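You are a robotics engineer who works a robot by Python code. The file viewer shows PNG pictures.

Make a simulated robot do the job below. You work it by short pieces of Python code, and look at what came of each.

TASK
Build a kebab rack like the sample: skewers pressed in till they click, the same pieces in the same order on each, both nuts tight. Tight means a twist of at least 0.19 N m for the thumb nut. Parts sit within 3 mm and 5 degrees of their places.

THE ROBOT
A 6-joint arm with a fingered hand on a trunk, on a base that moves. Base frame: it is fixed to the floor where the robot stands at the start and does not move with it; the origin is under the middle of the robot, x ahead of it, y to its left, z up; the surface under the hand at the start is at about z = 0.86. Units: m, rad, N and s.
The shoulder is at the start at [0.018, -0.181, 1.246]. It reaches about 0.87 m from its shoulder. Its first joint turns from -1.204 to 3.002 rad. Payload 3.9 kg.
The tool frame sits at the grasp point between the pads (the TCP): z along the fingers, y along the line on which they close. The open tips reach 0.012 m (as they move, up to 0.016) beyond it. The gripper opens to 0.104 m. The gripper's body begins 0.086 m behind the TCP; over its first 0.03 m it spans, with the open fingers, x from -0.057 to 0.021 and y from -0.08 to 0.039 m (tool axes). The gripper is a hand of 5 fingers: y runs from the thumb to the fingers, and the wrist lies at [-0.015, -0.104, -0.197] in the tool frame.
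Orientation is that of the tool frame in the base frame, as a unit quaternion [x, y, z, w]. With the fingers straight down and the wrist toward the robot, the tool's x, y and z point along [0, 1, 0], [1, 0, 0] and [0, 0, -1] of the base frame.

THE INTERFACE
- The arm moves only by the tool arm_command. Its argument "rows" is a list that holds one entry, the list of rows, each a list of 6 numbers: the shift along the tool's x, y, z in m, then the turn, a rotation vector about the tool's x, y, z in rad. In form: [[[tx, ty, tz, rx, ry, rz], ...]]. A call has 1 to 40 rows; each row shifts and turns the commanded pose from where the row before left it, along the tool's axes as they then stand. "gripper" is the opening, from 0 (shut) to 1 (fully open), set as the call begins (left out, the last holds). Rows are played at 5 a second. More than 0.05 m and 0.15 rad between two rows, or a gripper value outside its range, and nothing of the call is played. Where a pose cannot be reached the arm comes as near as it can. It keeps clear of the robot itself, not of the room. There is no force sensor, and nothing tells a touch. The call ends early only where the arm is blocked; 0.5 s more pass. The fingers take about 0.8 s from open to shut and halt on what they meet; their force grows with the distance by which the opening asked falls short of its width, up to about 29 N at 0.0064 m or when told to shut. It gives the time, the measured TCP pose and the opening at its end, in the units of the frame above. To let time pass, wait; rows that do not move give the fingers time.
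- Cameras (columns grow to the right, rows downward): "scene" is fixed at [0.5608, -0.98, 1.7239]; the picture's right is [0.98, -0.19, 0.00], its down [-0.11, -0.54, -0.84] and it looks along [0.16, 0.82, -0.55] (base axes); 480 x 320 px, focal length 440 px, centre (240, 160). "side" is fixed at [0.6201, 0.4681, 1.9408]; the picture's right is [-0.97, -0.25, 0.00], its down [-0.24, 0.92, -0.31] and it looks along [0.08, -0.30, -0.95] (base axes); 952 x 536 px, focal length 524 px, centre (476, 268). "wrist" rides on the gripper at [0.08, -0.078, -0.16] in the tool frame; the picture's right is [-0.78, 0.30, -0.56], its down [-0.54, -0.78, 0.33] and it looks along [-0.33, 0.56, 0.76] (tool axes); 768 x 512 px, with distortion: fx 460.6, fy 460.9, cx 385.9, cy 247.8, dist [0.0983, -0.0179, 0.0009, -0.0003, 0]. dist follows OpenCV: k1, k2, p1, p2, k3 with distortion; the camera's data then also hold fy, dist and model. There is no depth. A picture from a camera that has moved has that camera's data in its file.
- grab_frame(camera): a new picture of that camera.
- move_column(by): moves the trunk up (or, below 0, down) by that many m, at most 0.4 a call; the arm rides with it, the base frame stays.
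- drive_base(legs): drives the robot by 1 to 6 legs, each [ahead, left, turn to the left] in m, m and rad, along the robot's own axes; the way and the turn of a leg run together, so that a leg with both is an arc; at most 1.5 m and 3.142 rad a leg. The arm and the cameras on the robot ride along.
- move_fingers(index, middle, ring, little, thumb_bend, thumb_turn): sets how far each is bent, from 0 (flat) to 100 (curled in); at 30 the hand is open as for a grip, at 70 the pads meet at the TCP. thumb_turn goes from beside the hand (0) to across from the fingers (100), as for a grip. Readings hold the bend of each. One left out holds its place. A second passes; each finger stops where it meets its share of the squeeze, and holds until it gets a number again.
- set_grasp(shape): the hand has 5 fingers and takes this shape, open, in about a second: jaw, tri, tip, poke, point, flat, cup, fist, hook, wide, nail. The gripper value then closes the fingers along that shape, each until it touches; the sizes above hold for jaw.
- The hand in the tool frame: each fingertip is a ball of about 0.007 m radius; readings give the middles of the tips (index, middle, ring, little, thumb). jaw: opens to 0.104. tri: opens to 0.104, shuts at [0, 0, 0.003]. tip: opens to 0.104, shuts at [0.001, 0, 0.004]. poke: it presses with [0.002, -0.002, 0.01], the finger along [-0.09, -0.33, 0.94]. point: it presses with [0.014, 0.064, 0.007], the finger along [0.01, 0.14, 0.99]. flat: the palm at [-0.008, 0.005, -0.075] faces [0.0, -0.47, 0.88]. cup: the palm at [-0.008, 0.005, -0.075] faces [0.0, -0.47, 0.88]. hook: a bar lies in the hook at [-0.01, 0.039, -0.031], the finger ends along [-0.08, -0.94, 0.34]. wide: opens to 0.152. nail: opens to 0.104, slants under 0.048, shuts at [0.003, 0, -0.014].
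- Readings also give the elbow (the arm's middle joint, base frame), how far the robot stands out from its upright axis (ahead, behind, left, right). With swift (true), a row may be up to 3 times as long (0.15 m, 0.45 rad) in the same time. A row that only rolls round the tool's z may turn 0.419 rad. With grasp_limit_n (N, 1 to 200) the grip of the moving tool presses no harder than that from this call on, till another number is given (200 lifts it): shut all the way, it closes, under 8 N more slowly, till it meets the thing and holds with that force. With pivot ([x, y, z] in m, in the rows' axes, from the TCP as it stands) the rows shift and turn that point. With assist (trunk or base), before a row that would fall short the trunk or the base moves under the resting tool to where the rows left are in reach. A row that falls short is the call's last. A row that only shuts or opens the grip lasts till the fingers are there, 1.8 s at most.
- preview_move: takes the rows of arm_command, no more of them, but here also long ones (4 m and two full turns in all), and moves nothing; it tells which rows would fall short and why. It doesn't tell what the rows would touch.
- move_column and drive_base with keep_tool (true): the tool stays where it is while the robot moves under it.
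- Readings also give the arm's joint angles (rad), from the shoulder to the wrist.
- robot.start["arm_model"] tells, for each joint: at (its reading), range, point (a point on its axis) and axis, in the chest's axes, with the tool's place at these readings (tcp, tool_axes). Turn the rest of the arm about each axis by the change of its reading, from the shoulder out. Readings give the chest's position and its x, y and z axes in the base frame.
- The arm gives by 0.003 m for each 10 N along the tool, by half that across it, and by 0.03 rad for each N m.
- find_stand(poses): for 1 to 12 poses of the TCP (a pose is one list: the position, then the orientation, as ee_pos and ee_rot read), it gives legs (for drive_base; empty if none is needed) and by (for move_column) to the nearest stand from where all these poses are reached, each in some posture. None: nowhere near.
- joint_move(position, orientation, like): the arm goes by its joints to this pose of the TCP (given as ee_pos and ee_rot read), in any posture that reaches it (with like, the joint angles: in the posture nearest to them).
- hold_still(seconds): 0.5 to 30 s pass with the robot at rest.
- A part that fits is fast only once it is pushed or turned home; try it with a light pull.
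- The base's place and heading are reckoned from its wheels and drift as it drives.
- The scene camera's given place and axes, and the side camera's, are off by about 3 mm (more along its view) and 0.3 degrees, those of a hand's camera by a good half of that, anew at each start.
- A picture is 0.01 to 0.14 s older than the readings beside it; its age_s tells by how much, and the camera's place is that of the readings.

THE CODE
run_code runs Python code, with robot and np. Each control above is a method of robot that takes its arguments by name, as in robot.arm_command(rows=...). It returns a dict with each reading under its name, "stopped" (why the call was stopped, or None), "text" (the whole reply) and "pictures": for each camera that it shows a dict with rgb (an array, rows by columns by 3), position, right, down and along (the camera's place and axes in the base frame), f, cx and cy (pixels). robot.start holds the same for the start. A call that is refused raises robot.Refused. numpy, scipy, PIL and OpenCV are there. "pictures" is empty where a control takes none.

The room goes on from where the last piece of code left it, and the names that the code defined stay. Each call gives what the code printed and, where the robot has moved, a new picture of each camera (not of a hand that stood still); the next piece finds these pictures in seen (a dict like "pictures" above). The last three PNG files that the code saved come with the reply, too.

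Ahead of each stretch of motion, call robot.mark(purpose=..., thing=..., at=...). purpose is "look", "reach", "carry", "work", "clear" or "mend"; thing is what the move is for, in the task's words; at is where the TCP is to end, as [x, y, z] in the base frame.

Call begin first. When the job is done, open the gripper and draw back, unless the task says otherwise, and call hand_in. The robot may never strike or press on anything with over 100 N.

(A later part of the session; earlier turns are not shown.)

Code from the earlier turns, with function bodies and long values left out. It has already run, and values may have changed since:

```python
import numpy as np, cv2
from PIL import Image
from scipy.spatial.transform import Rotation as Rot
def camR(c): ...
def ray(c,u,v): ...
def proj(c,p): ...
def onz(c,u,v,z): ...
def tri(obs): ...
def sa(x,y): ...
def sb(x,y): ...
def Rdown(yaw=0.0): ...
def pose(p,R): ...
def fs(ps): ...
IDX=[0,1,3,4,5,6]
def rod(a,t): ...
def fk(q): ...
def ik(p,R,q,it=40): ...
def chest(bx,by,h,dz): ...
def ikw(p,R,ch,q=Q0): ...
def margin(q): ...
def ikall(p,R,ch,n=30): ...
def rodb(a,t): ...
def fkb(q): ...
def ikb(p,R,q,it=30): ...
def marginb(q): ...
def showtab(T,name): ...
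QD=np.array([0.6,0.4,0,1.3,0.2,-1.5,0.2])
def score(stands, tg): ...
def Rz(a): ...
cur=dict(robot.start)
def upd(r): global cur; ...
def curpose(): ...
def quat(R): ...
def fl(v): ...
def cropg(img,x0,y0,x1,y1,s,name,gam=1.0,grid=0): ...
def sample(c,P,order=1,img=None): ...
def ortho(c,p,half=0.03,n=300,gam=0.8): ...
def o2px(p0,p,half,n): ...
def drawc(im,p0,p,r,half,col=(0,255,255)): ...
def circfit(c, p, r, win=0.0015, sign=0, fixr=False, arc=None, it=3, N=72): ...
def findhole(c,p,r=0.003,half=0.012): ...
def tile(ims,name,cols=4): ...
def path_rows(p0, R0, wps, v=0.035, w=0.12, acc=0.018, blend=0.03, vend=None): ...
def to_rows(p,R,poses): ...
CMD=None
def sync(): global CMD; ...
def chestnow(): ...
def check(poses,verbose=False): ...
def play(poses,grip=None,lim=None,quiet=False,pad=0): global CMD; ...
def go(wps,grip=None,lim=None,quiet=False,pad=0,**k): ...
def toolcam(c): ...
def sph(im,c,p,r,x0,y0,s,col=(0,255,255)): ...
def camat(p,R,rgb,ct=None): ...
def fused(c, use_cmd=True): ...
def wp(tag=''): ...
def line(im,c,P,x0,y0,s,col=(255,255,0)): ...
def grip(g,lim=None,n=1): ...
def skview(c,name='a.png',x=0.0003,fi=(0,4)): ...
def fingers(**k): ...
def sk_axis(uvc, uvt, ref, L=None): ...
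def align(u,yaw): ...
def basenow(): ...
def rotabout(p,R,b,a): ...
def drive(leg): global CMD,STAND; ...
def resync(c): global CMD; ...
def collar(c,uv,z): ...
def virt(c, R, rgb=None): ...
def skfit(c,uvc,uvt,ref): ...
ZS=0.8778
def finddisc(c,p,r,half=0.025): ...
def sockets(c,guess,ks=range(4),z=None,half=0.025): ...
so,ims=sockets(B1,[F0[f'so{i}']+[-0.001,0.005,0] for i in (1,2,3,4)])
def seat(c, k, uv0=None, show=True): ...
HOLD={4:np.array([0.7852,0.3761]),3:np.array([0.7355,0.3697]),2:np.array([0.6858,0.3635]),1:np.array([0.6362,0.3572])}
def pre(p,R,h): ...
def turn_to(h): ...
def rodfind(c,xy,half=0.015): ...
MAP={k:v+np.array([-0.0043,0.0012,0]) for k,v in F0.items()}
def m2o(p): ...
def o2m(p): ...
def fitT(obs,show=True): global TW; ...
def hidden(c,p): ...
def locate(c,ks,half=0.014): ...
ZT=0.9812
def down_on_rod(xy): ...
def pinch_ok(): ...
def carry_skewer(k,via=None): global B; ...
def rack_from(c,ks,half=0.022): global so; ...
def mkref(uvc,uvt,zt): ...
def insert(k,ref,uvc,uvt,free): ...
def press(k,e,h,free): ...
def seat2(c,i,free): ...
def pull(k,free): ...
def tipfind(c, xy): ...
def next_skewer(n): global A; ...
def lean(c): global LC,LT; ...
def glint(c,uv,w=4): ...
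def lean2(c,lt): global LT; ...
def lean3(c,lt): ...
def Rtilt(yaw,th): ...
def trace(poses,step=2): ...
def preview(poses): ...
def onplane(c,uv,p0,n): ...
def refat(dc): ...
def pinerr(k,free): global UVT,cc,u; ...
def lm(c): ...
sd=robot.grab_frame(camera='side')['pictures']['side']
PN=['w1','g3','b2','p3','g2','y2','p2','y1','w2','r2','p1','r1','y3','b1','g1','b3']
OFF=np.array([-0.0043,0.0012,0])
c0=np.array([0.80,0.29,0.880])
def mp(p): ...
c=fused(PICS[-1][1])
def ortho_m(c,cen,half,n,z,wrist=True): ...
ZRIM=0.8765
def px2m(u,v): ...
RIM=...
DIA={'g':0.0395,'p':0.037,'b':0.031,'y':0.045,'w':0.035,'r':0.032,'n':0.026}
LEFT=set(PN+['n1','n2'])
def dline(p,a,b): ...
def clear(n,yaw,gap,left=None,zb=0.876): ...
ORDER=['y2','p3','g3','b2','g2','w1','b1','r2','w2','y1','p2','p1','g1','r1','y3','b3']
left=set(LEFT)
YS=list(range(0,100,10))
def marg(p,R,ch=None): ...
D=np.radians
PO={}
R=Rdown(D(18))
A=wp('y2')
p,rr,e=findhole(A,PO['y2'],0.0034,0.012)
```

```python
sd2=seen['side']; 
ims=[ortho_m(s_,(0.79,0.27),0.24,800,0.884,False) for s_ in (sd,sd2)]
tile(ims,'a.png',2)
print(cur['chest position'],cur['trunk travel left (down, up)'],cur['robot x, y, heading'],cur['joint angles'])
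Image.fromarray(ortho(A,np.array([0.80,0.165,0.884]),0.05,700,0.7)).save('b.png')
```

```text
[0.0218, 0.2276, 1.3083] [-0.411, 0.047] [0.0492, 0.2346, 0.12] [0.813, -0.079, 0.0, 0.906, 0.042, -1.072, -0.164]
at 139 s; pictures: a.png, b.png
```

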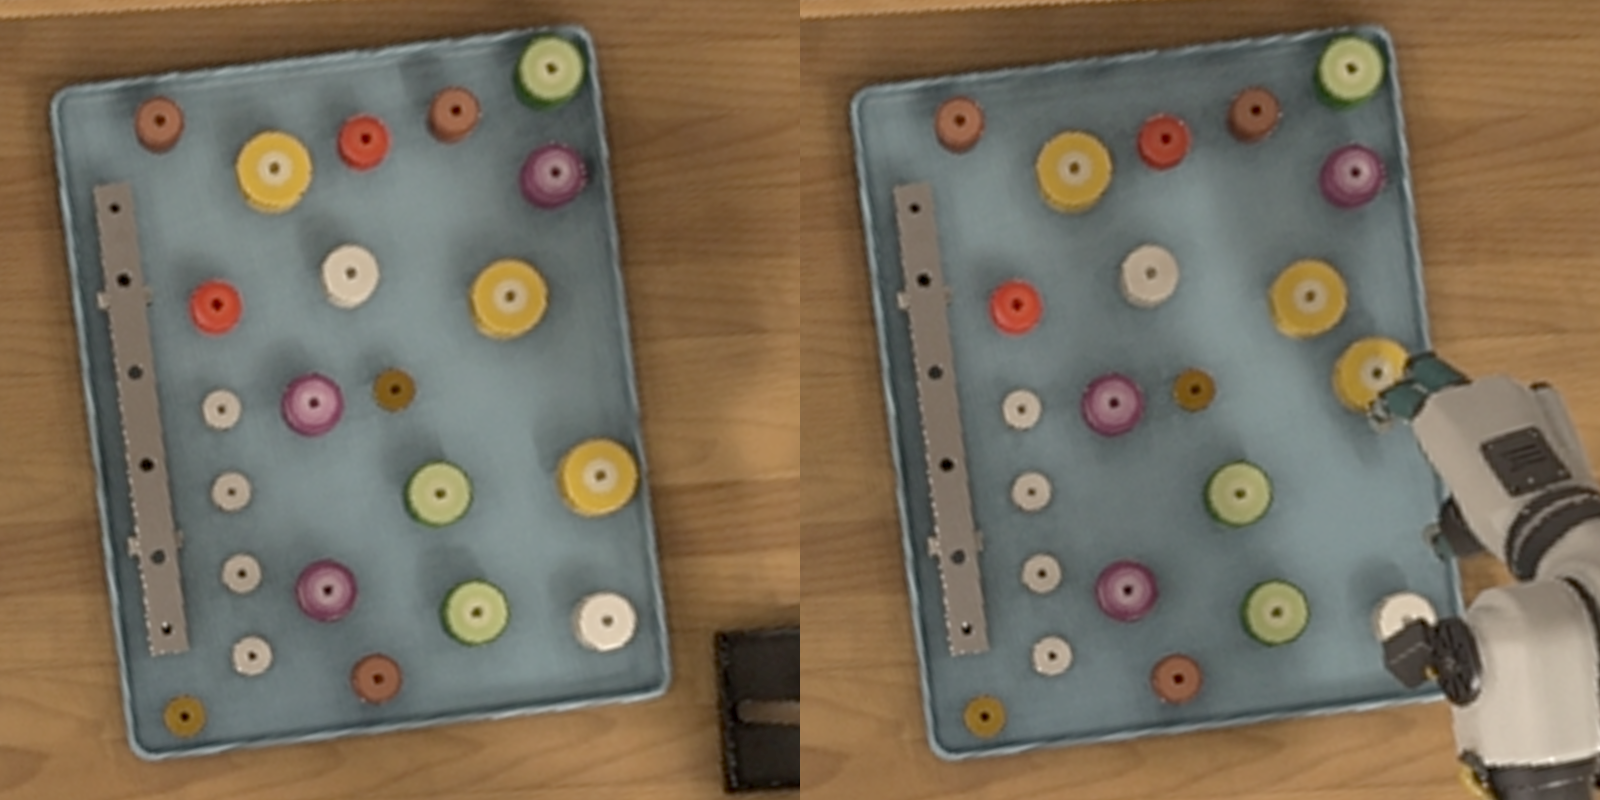

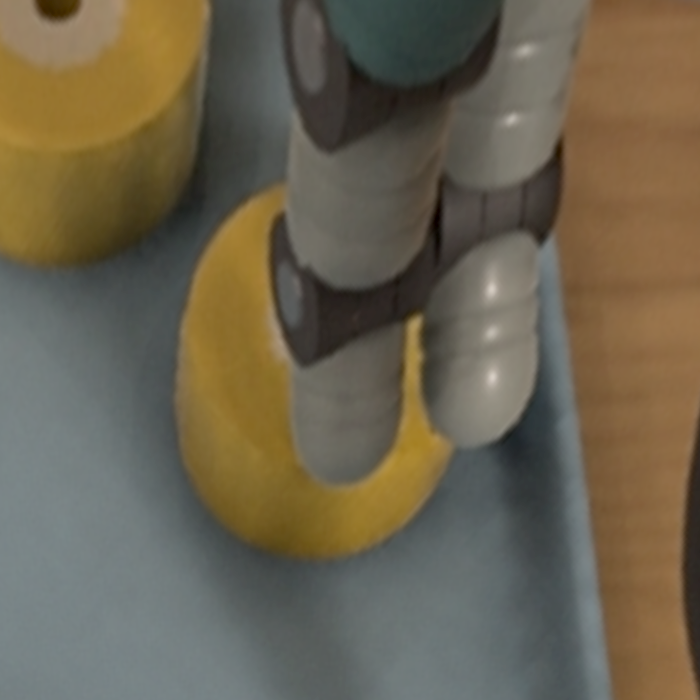

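```python
p,rr,e=findhole(sd2,np.array([0.8065,0.164,0.884])-OFF,0.0034,0.012); print(p+OFF,rr,e)
MAP['y2']=np.array([*(p+OFF)[:2],0.8842])
def gval(gap): return float(np.clip((gap-0.001)/0.1034,0,1))
def hole(c,n,half=0.012):
    g=m2o(MAP[n]); p,rr,e=findhole(c,g,0.0034,half); print(n,'hole',p,'vs map mm',np.round((p-g)[:2]*1000,1),'r',round(rr*1000,2),round(e,2)); return p,(abs(rr-0.0034)<0.0005 and e<0.15)
p,ok=hole(A,'g3'); PO['g3']=p
R=Rdown(D(55))
robot.mark(purpose='reach',thing='green piece',at=fl(np.r_[p[:2],0.879]))
poses=path_rows(*CMD,[(CMD[0]+[-0.015,0.012,0.022],Rdown(D(25))),(np.r_[p[:2]+[0.008,-0.008],0.935],Rdown(D(52))),(np.r_[p[:2],0.912],R)],v=0.03,acc=0.012,blend=0.02)
preview(poses); play(poses,grip=gval(0.051))
A=wp('g3'); p,ok=hole(A,'g3'); print(cur['fingertips'])
```

```text
[0.8061 0.1634 0.884 ] 0.0030537528127270405 0.2588614111331885
g3 hole [0.6619 0.2261 0.8837] vs map mm [ 0.4 -0.9] r 3.52 0.01
every row is in reach
fingertips at the last pose, as now bent (base frame): [[0.675, 0.26, 0.908], [0.689, 0.25, 0.908], [0.678, 0.206, 0.967], [0.686, 0.199, 0.973], [0.64, 0.196, 0.909]]
t=141.0 n=8 pos [0.6613 0.2251 0.9115] err mm [-0.6 -1.  -0.5] rot mrad [-0.  6.  2.] w 0.0505 marg 0.26
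g3 hole [0.6634 0.2248 0.8837] vs map mm [ 1.9 -2.3] r 3.5 0.02
[[0.0097, 0.032, 0.0041], [-0.0084, 0.0322, 0.0038], [-0.0259, -0.0074, -0.0548], [-0.037, -0.0079, -0.0622], [-0.0003, -0.0333, 0.0031]]
at 141 s; pictures: scene, wrist, side
```

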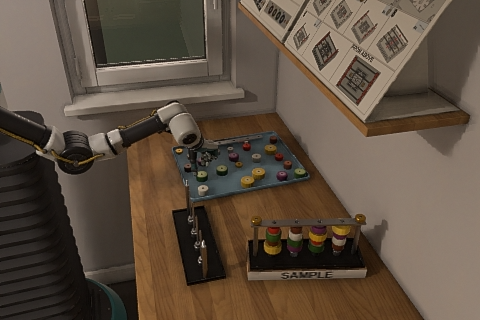

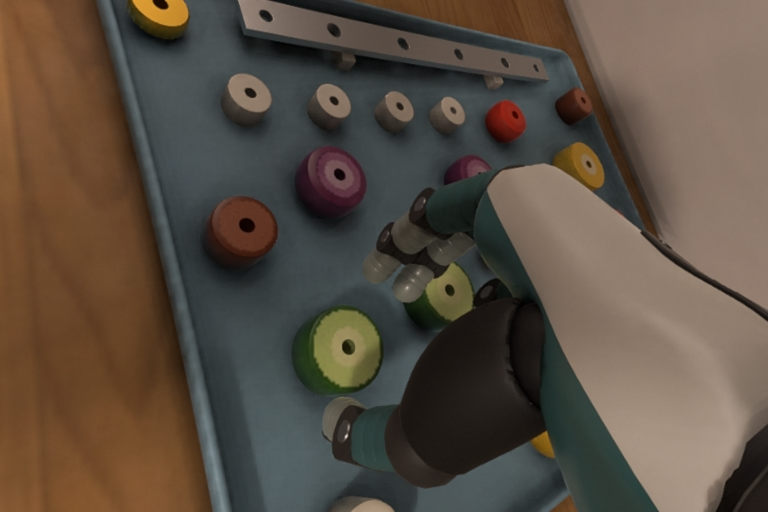

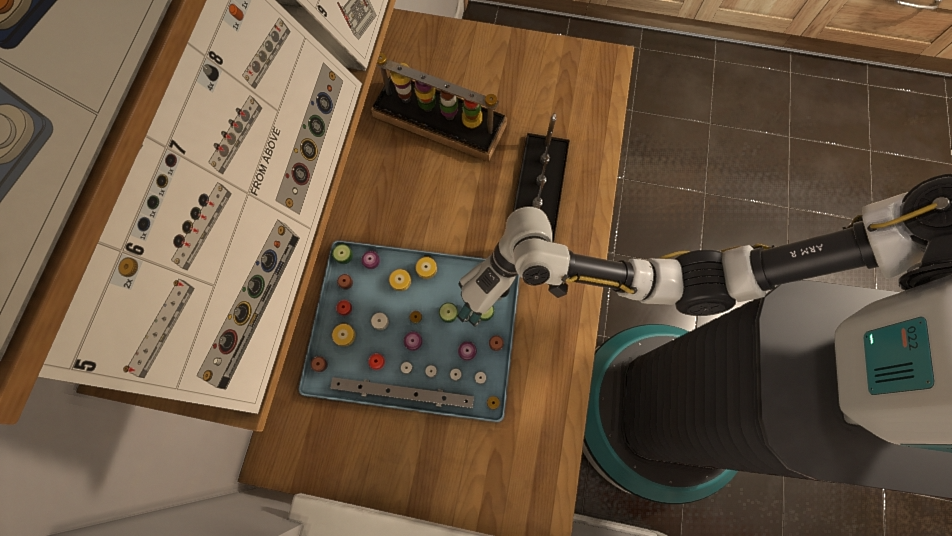

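```python
def close_on(p,z=0.879,lim=8):
    R=CMD[1]; q=np.r_[p[:2],z]-R@np.array([0.0003,-0.0005,0])
    go([(np.r_[q[:2],z+0.018],R),(q,R)],v=0.014,acc=0.007,blend=0.006)
    grip(0,lim); c=wp('grasp'); return c
def circ3(f):
    P=np.array([f[0],f[1],f[4]])[:,:2]; A_=2*(P[1:]-P[0]); b=(P[1:]**2).sum(1)-(P[0]**2).sum(); c=np.linalg.solve(A_,b); return c,np.linalg.norm(P[0]-c)-0.007
G=close_on(np.array([0.6627,0.2253]))
p,ok=hole(G,'g3'); print('in tool',G['ee'][1].T@(p-G['ee'][0]),circ3(cur['fingertips']))
cropg(G['rgb'],280,240,480,420,4,'a.png',0.8,20);
```

```text
t=142.3 n=4 pos [0.6627 0.2243 0.8786] err mm [-0.5 -1.2 -0.4] rot mrad [ 1.  4. -0.] w 0.0505 marg 0.26
t 143.8 w 0.0323 [58.0, 58.0, 98.0, 100.0, 56.0, 100.0] [0.0086, 0.0221, 0.004] [-0.009, 0.0227, 0.0041] [-0.0007, -0.0257, 0.0035] err [-0.6 -1.3 -0.2]
g3 hole [0.6615 0.2224 0.8837] vs map mm [-0.1 -4.7] r 3.53 0.03
in tool [-0.0003 -0.0027 -0.0048] (array([-0.001 , -0.0008]), np.float64(0.017863278828443976))
at 144 s; pictures: scene, wrist, side, a.png
```

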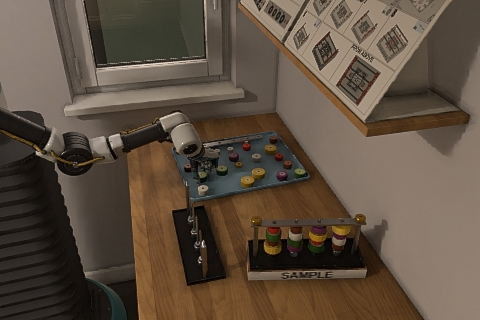

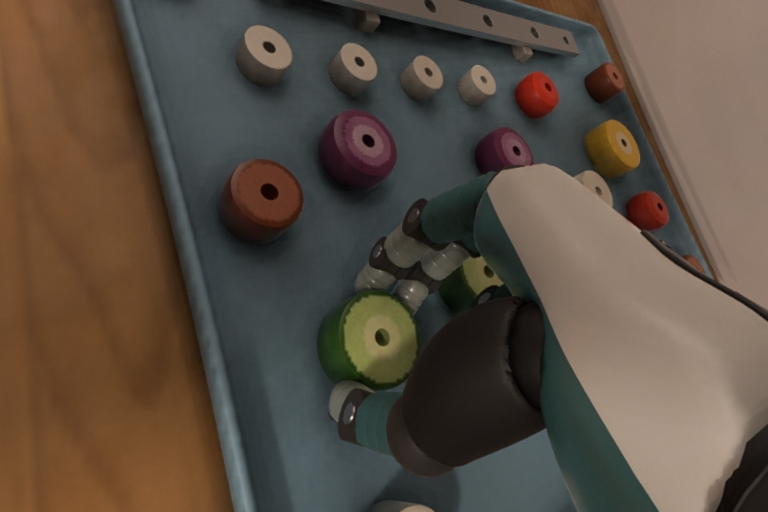

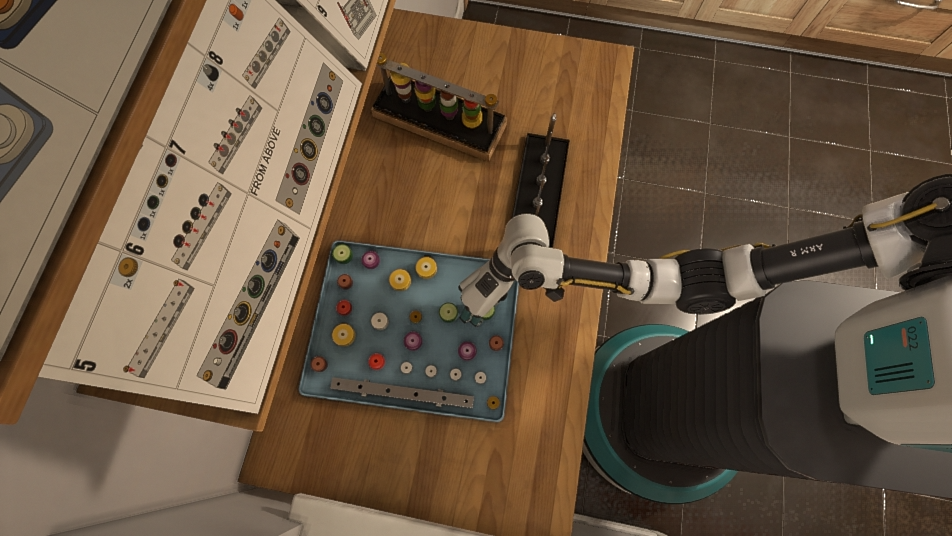

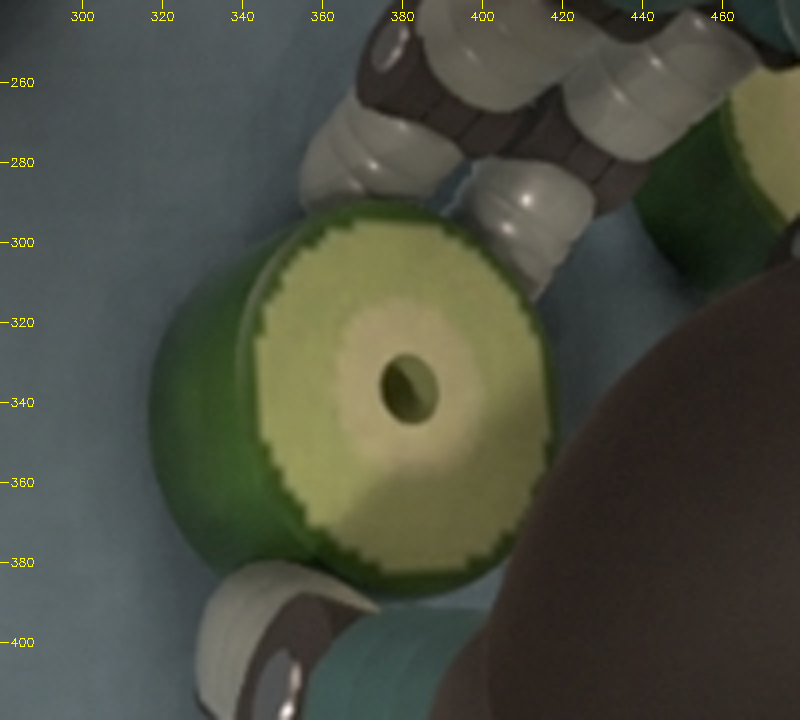

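```python
HT=G['ee'][1].T@(p-G['ee'][0])
fitT({'so4':np.array([0.6057,0.0123,ZS])}); 
def sock(k): return m2o(MAP[f'so{k}'])
def hoverpose(k,yaw,z=1.004,R=None):
    R=Rdown(D(yaw)) if R is None else R; q=np.r_[sock(k)[:2],0]-R@HT; q[2]=z; return q,R
q,R=hoverpose(2,40)
robot.mark(purpose='carry',thing='green piece',at=fl(np.r_[q[:2],0.914]))
p0=CMD[0]
go([(p0+[0,0,0.05],CMD[1]),(np.array([0.645,0.13,1.018]),Rdown(D(48))),(np.r_[q[:2]+[0,0.012],1.018],R),(q,R)],v=0.04,acc=0.012,blend=0.045)
B=wp('hover'); print(cur['fingertips'])
cropg(B['rgb'],200,220,480,512,3,'a.png',0.7,20);
```

```text
TW [-0.7 -0.1  6.4] {'so4': [0.0, 0.0]}
t=147.6 n=13 pos [ 0.6166 -0.0983  1.0052] err mm [ 1.2 -0.8  1.2] rot mrad [2. 4. 6.] w 0.0329 marg 0.26
[[0.0086, 0.0221, 0.004], [-0.0092, 0.022, 0.0033], [-0.0253, -0.0044, -0.0649], [-0.0372, -0.006, -0.0691], [-0.0007, -0.0257, 0.0035]]
at 148 s; pictures: scene, wrist, side, a.png
```

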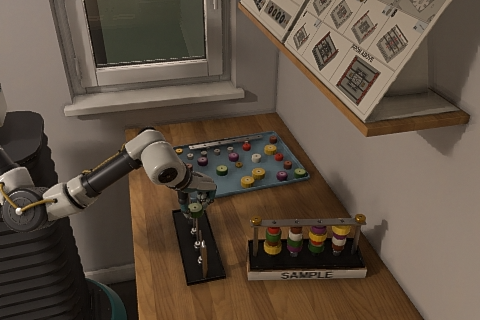

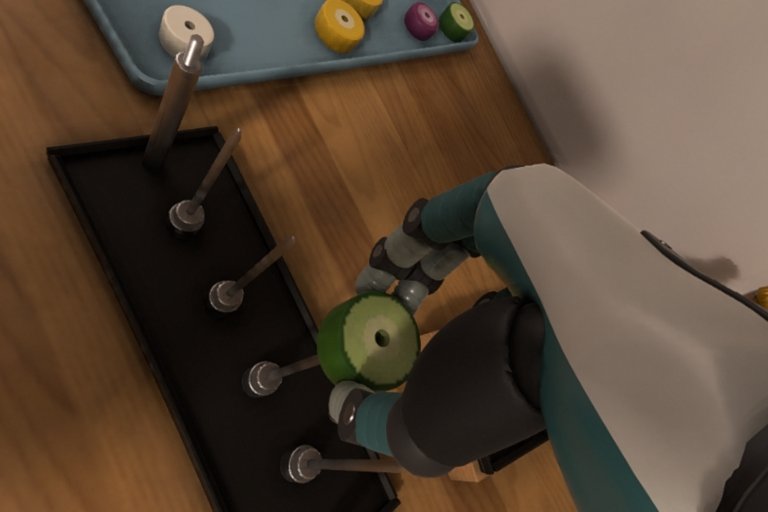

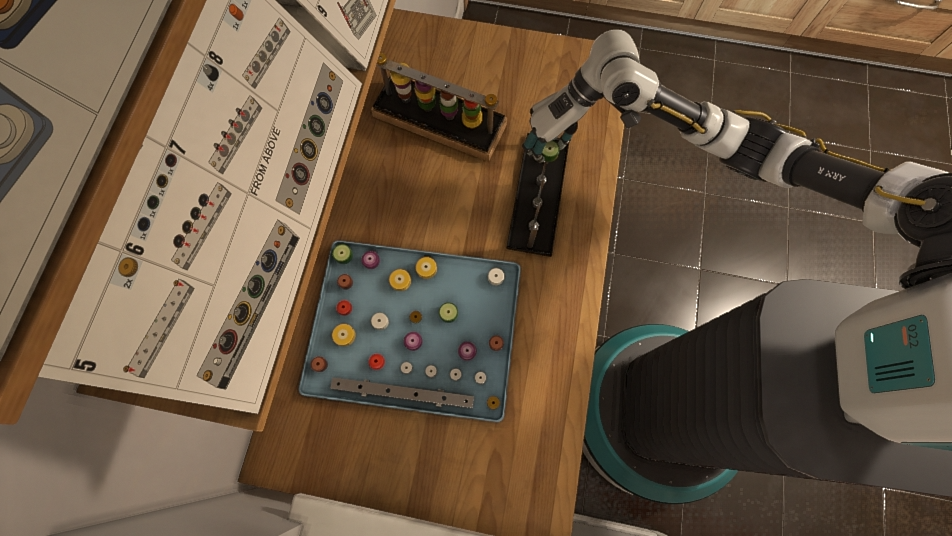

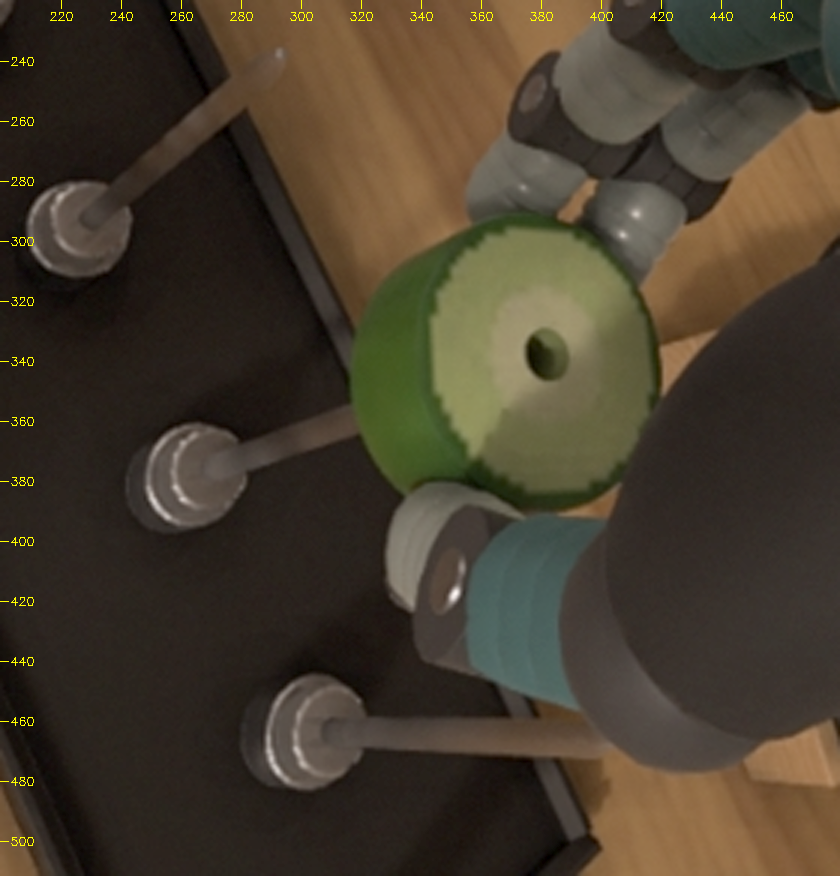

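```python
def collars(c,ks,show=True):
    obs={}
    for k in ks:
        g=np.r_[sock(k)[:2],0.886]
        if hidden(c,g): continue
        best=None
        for dx,dy in [(0,0)]+[(a,b) for a in(-0.0015,0.0015) for b in(-0.0015,0.0015)]:
            p,rr,e=circfit(c,g+[dx,dy,0],0.008,0.0012,0,fixr=True)
            if best is None or e<best[2]: best=(p,rr,e)
        p,rr,e=circfit(c,best[0],0.008,0.0008,0)
        if show: print('collar',k,p,np.round((p-g)[:2]*1000,2),round(rr*1000,2),round(e,2))
        obs[f'so{k}']=p
    return obs
obs=collars(B,[1,2,3,4])
for k,uv in [(3,(292.5,237.5)),(4,(239,130))]:
    g=glint(B,np.array(uv),3); print(k,g,onz(B,*g,ZT)-obs[f'so{k}'],proj(B,np.r_[obs[f'so{k}'][:2],ZT]))
p,R=B['ee']; h,rr,e=findhole(B,p+R@HT,0.0035,0.01); print('hole',h,R.T@(h-p),HT,rr,e)
im=cropg(B['rgb'],150,20,330,260,4,None,0.7,20)
for k in (3,4): line(im,B,[obs[f'so{k}'],np.r_[obs[f'so{k}'][:2],ZT]],150,20,4)
Image.fromarray(im).save('a.png')
```

```text
collar 1 [ 0.6182 -0.1553  0.886 ] [0.77 0.03] 8.05 0.09
collar 2 [ 0.6143 -0.0994  0.886 ] [ 0.77 -0.02] 8.05 0.09
collar 3 [ 0.6104 -0.0438  0.886 ] [ 0.77 -0.2 ] 8.06 0.1
collar 4 [0.6064 0.012  0.886 ] [ 0.74 -0.25] 8.04 0.06
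3 [292.7652 237.5015] [-0.0001  0.0004  0.0952] [293.3049 238.2919]
4 [238.2457 129.4437] [-0.0002  0.0005  0.0952] [238.9719 130.3329]
hole [ 0.6139 -0.0999  1.0097] [-0.0004 -0.003  -0.0048] [-0.0003 -0.0027 -0.0048] 0.003541248830686073 0.024861751894116352
at 148 s; pictures: a.png
```

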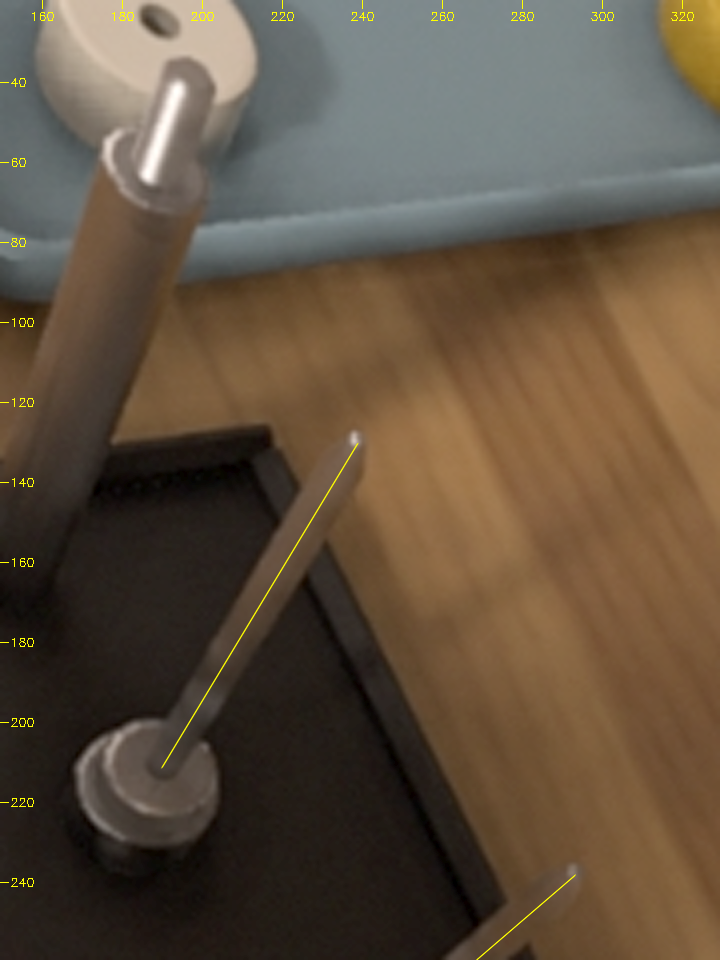

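```python
fitT(obs); e=obs['so2']-h; q=CMD[0]+[e[0],e[1],0]
go([(np.r_[q[:2],0.999],CMD[1]),(np.r_[q[:2],0.975],CMD[1])],v=0.008,acc=0.005,blend=0.002)
c=wp('on'); p,R=c['ee']; print(cur['fingertips'])
cropg(c['rgb'],280,240,480,420,4,'a.png',0.8,20);
```

```text
TW [-0.  -0.4  6.8] {'so1': [-0.0, 0.1], 'so2': [0.0, 0.1], 'so3': [0.0, -0.1], 'so4': [0.0, -0.1]}
t=149.1 n=5 pos [ 0.616  -0.0968  0.9755] err mm [0.3 0.2 0.5] rot mrad [2. 4. 6.] w 0.0329 marg 0.52
[[0.0086, 0.0221, 0.004], [-0.0092, 0.022, 0.0033], [-0.0253, -0.0044, -0.0649], [-0.0372, -0.006, -0.0691], [-0.0007, -0.0257, 0.0035]]
at 149 s; pictures: scene, wrist, side, a.png
```

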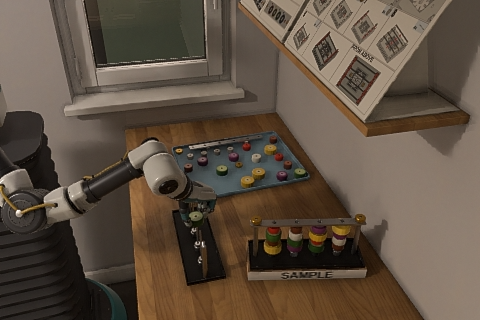

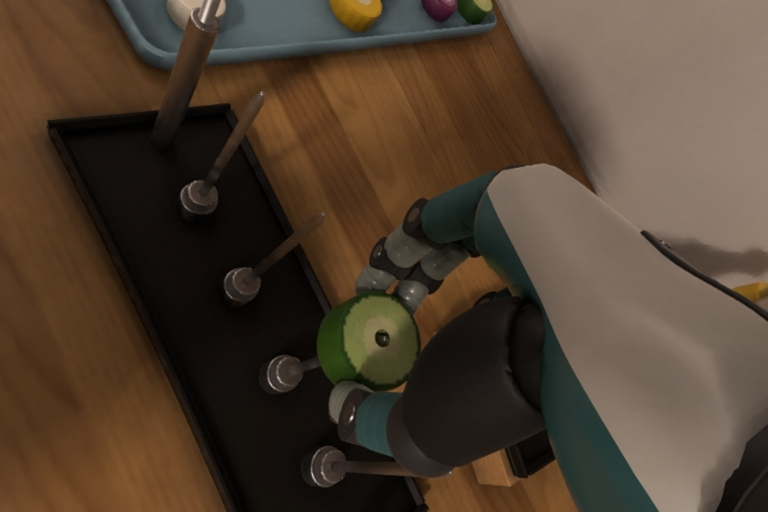

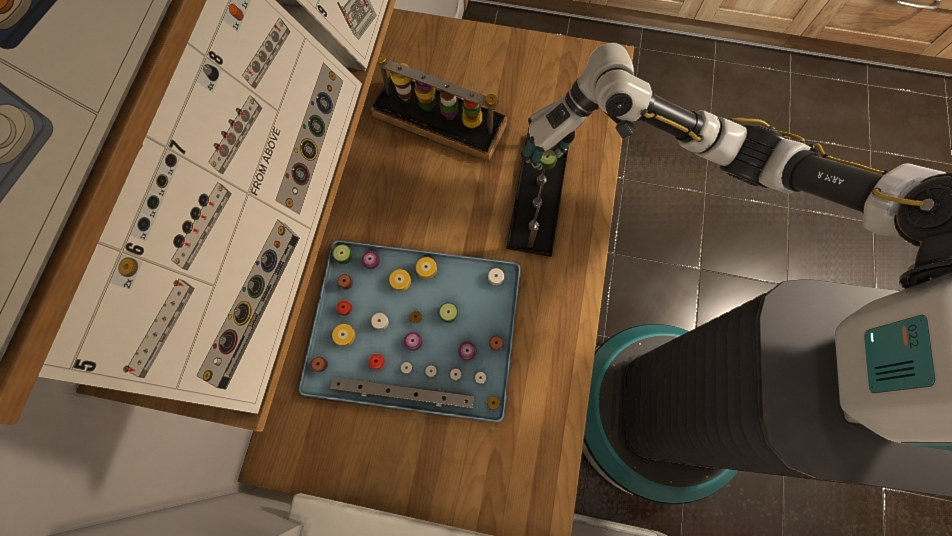

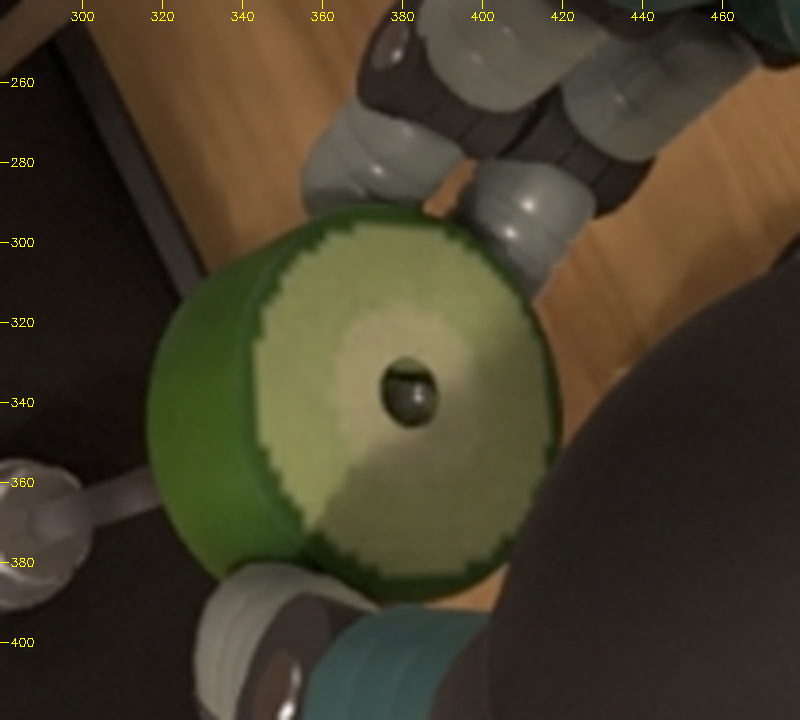

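```python
go([(np.r_[CMD[0][:2],0.914],CMD[1])],v=0.016,acc=0.006)
c=wp('down'); print(cur['fingertips'],cur['stopped'])
a=cropg(seen['scene']['rgb'],130,150,250,290,5,None,0.7)
```

```text
t=150.8 n=6 pos [ 0.6149 -0.0981  0.9141] err mm [-0.8 -1.1  0.1] rot mrad [2. 4. 6.] w 0.0319 marg 0.57
[[0.0086, 0.0221, 0.004], [-0.0088, 0.0212, 0.0039], [-0.0253, -0.0044, -0.0649], [-0.0372, -0.006, -0.0691], [-0.0007, -0.0257, 0.0035]] None
at 151 s; pictures: scene, wrist, side
```

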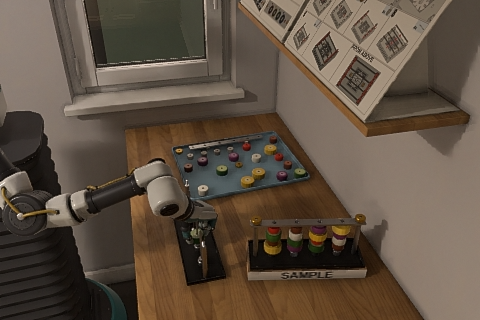

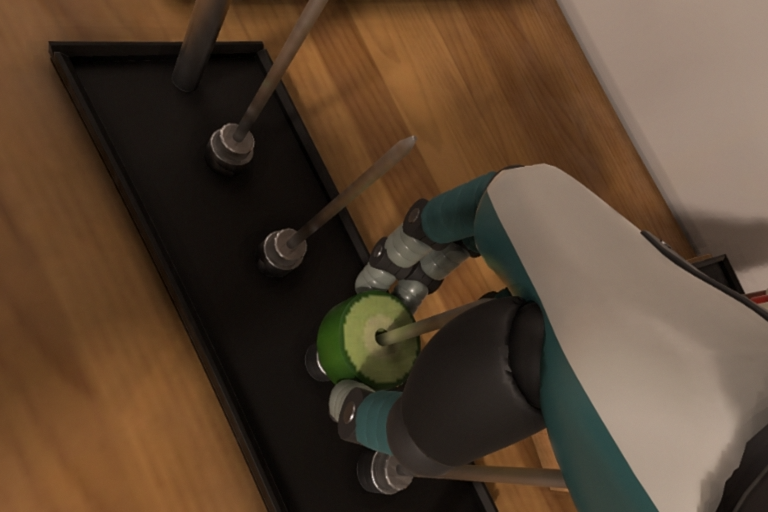

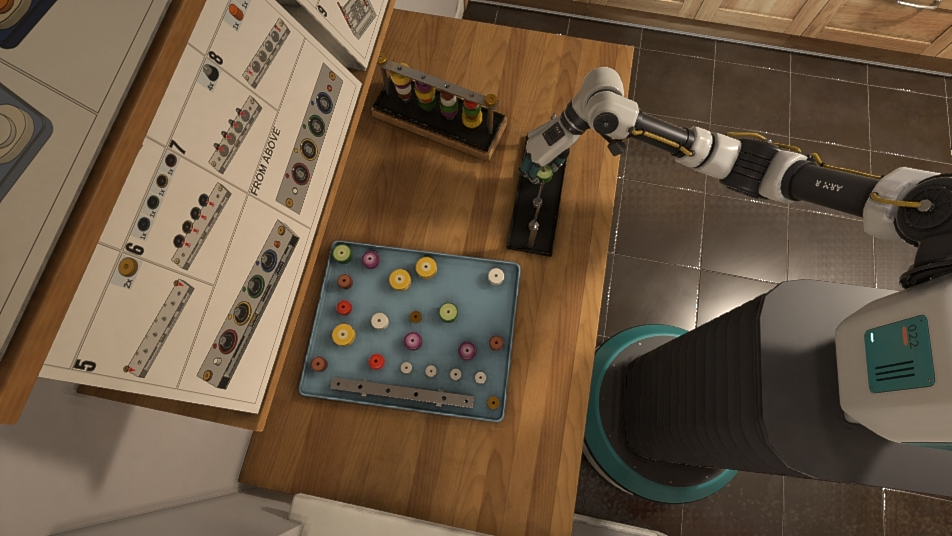

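```python
def release(name,gap,ztop=1.004):
    robot.mark(purpose='clear',thing=name,at=fl(np.r_[CMD[0][:2],ztop]))
    ps=[CMD,CMD]+path_rows(*CMD,[(np.r_[CMD[0][:2],ztop],CMD[1])],v=0.03,acc=0.012)
    play(ps,grip=gval(gap)); return wp('released')
c=release('green piece',0.049); LEFT.discard('g3')
cropg(c['rgb'],180,200,480,500,3,'a.png',0.7,20)
def reach_path(p,yaw,zh=0.912,R=None):
    R=Rdown(D(yaw)) if R is None else R; Rm=Rot.from_rotvec(0.5*Rot.from_matrix(R@CMD[1].T).as_rotvec()).as_matrix()@CMD[1]
    mid=np.r_[0.55*p[0]+0.45*CMD[0][0]+0.01,0.11,1.016]
    return path_rows(*CMD,[(np.r_[CMD[0][:2]+[0.002,0.012],1.016],CMD[1]),(mid,Rm),(np.r_[p[:2],0.975],R),(np.r_[p[:2],zh],R)],v=0.04,acc=0.012,blend=0.04)
pb=m2o(MAP['b2']); poses=reach_path(pb,80); print(check(poses)); preview(poses+[(np.r_[pb[:2],0.879],poses[-1][1])])
```

```text
t=153.3 n=7 pos [ 0.6143 -0.0962  1.0034] err mm [-1.4  0.8 -0.6] rot mrad [1. 2. 6.] w 0.0474 marg 0.51
(np.float64(0.1674976625102194), array([ 0.7325, -0.2248,  0.    ,  1.1148,  0.4139, -1.5657, -1.09  ]))
every row is in reach
fingertips at the last pose, as now bent (base frame): [[0.618, 0.318, 0.875], [0.636, 0.315, 0.875], [0.645, 0.275, 0.934], [0.655, 0.271, 0.941], [0.616, 0.254, 0.876]]
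at 153 s; pictures: scene, wrist, side, a.png
```

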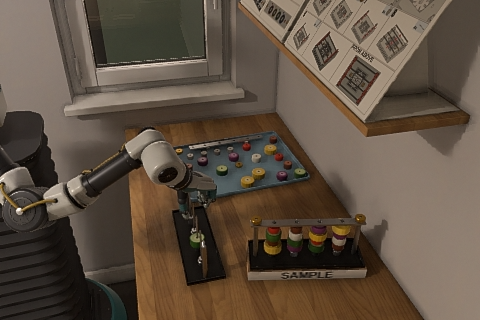

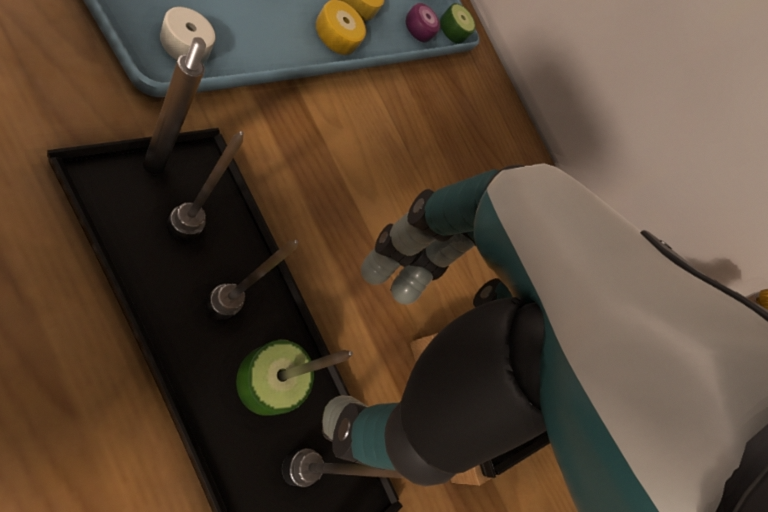

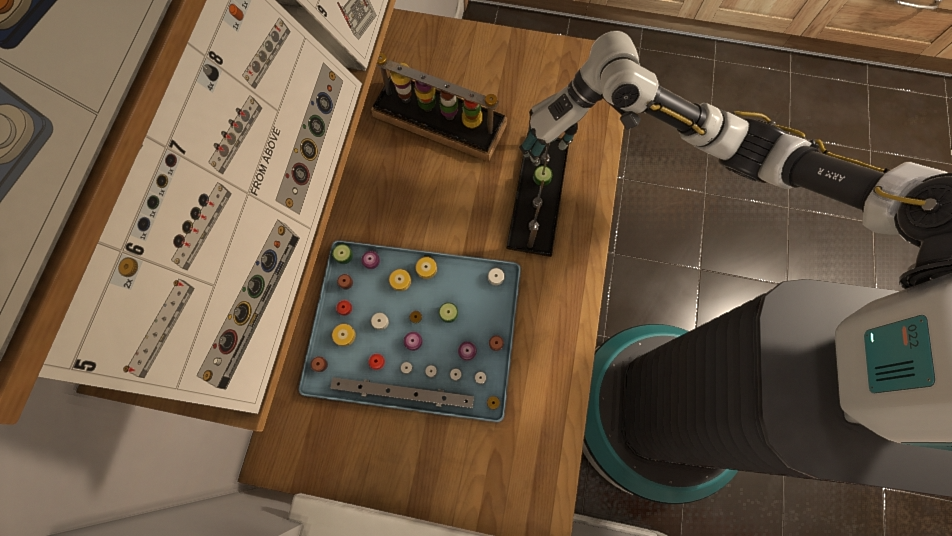

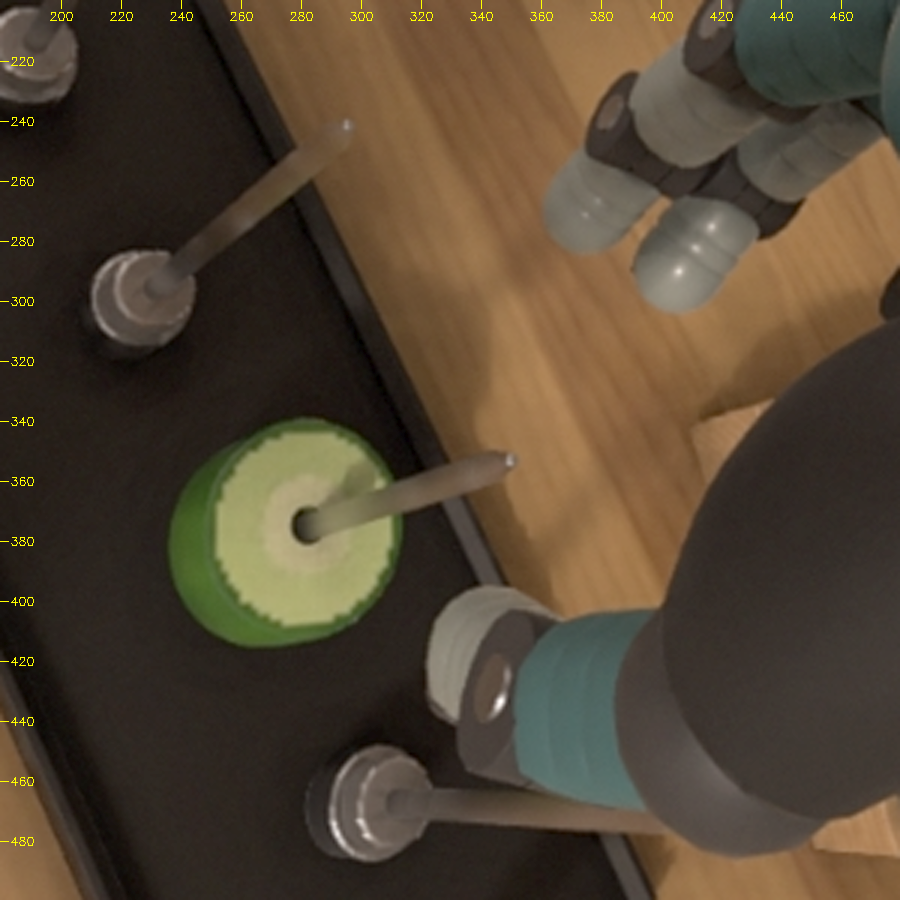

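```python
def onrod(c,uv,k):
    o,d=ray(c,*uv); s=sock(k); t=np.dot((s-o)[:2],d[:2])/np.dot(d[:2],d[:2]); return (o+d*t)[2]
print('top z',onrod(c,(282.3,374.5),2))
robot.mark(purpose='reach',thing='brown piece',at=fl(np.r_[pb[:2],0.879]))
play(poses,grip=gval(0.043))
A=wp('b2'); p,ok=hole(A,'b2'); print(cur['fingertips'])
```

```text
top z 0.9017039710433342
t=156.5 n=14 pos [0.6216 0.2874 0.913 ] err mm [-0.7  1.   1. ] rot mrad [2. 2. 2.] w 0.0436 marg 0.17
b2 hole [0.6232 0.283  0.8845] vs map mm [ 1.  -3.4] r 3.46 0.02
[[0.0082, 0.0279, 0.0032], [-0.0097, 0.0281, 0.0041], [-0.0254, -0.0073, -0.0544], [-0.0359, -0.0091, -0.0618], [-0.0002, -0.0288, 0.0022]]
at 157 s; pictures: scene, wrist, side
```

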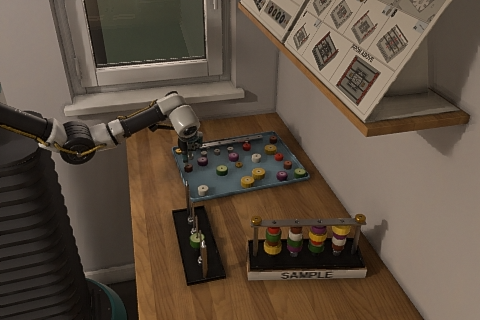

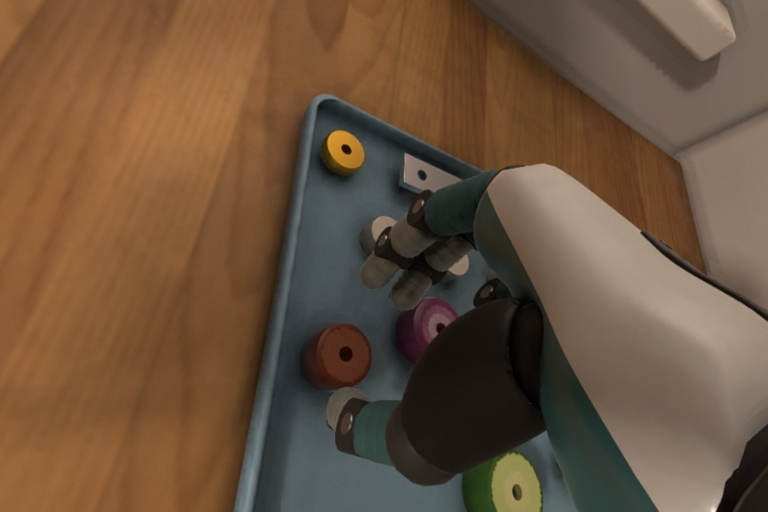

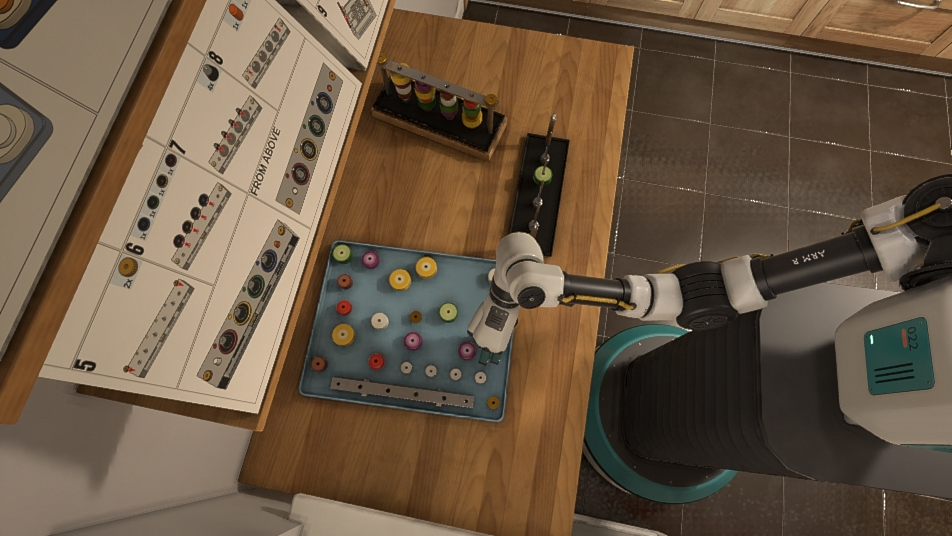

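```python
def close_on(p,z=0.879,lim=8):
    R=CMD[1]; q=np.r_[p[:2],z]-R@np.array([0.0,-0.0022,0])
    go([(np.r_[q[:2],z+0.018],R),(q,R)],v=0.014,acc=0.007,blend=0.006)
    grip(0,lim); return wp('grasp')
def inhand(G,n):
    global HT
    p0,R=G['ee']; g=p0+R@np.array([0,-0.0025,0]); g[2]=MAP[n][2]
    p,rr,e=findhole(G,g,0.0035,0.011); HT=R.T@(p-p0); cf,rf=circ3(cur['fingertips'])
    print('in tool',HT,'r',round(rr*1000,2),round(e,2),'fingers',cf,round(rf,4)); LEFT.discard(n)
    assert abs(rr-0.0035)<0.0004 and np.linalg.norm(HT[:2]-cf-[0.0005,-0.002])<0.003 and rf>DIA[n[0]]/2-0.0045
def carry_path(q,R):
    p0=CMD[0]; Rm=Rot.from_rotvec(0.5*Rot.from_matrix(R@CMD[1].T).as_rotvec()).as_matrix()@CMD[1]
    return path_rows(*CMD,[(p0+[0,0,0.05],CMD[1]),(np.array([0.5*p0[0]+0.5*q[0]+0.01,0.125,1.018]),Rm),(np.r_[q[:2]+[0,0.012],1.018],R),(q,R)],v=0.04,acc=0.012,blend=0.045)
G=close_on(p); inhand(G,'b2')
q,R=hoverpose(1,52)
robot.mark(purpose='carry',thing='brown piece',at=fl(np.r_[q[:2],0.914]))
play(carry_path(q,R)); B=wp('hover')
obs=collars(B,[1,3,4])
p,R=B['ee']; h,rr,e=findhole(B,p+R@HT,0.0035,0.01); print('hole',h,R.T@(h-p),HT,rr,e); print(cur['fingertips'])
```

```text
t=157.8 n=4 pos [0.6231 0.2852 0.8795] err mm [-0.5  0.   0.5] rot mrad [ 4. -0.  2.] w 0.0436 marg 0.18
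t 159.3 w 0.026 [63.0, 63.0, 96.0, 97.0, 58.0, 100.0] [0.008, 0.017, 0.0042] [-0.0087, 0.0161, 0.0034] [0.0001, -0.0218, 0.0036] err [-0.6 -0.1  0.4]
in tool [-0.0002 -0.0044 -0.005 ] r 3.49 0.02 fingers [ 0.0006 -0.0017] 0.0131
t=162.9 n=16 pos [ 0.6212 -0.1516  1.0032] err mm [ 0.4  0.2 -0.8] rot mrad [-2.  5. -1.] w 0.0218 marg 0.18
collar 1 [ 0.6177 -0.1562  0.886 ] [-0.53 -0.78] 8.05 0.1
collar 3 [ 0.6098 -0.0446  0.886 ] [-0.6  -0.89] 8.0 0.11
collar 4 [0.6056 0.0111 0.886 ] [-0.82 -1.09] 7.94 0.1
hole [ 0.6185 -0.1554  1.0089] [-0.0002 -0.0046 -0.005 ] [-0.0002 -0.0044 -0.005 ] 0.003468250375414713 0.02997431707996981
[[0.0088, 0.0162, 0.0044], [-0.0094, 0.0158, 0.0041], [-0.0249, -0.0041, -0.0667], [-0.0368, -0.0042, -0.0699], [0.0001, -0.0218, 0.0036]]
at 163 s; pictures: scene, wrist, side
```

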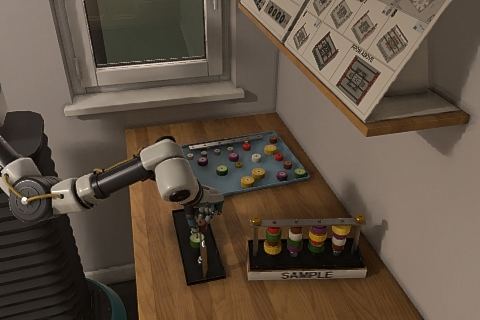

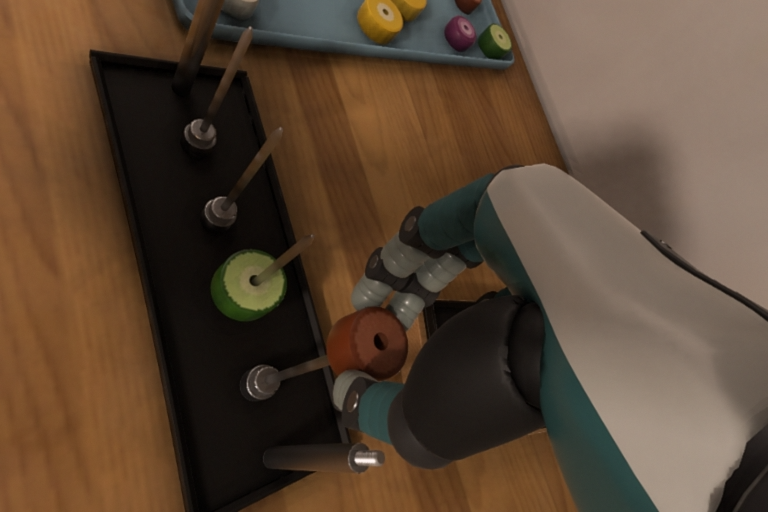

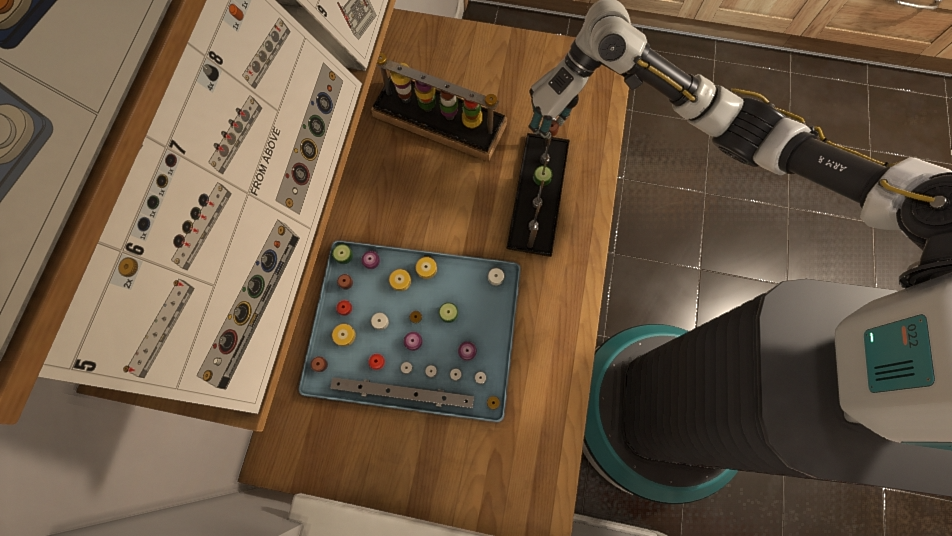

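```python
def thread(e,zend):
    q=CMD[0]+[e[0],e[1],0]; R=CMD[1]; z0=CMD[0][2]
    zs=[z0-0.003,z0-0.008,z0-0.014,z0-0.021]
    ps=[(np.r_[q[:2],z],R) for z in zs if z>zend+0.002]
    ps+=path_rows(*ps[-1],[(np.r_[q[:2],zend],R)],v=0.018,acc=0.011,vend=0.004)
    play(ps); c=wp('down'); print(cur['fingertips'],cur['stopped']); return c
fitT(obs); c=thread(obs['so1']-h,0.914)
```

```text
TW [-0.7 -1.2  6.7] {'so1': [0.1, 0.1], 'so3': [0.0, 0.0], 'so4': [-0.2, -0.2]}
t=165.2 n=10 pos [ 0.6191 -0.1523  0.9124] err mm [-0.9  0.2 -1.6] rot mrad [ 1.  2. -1.] w 0.022 marg 0.42
[[0.0088, 0.0162, 0.0044], [-0.0094, 0.0158, 0.0041], [-0.0249, -0.0041, -0.0667], [-0.0368, -0.0042, -0.0699], [0.0001, -0.0218, 0.0036]] None
at 165 s; pictures: scene, wrist, side
```

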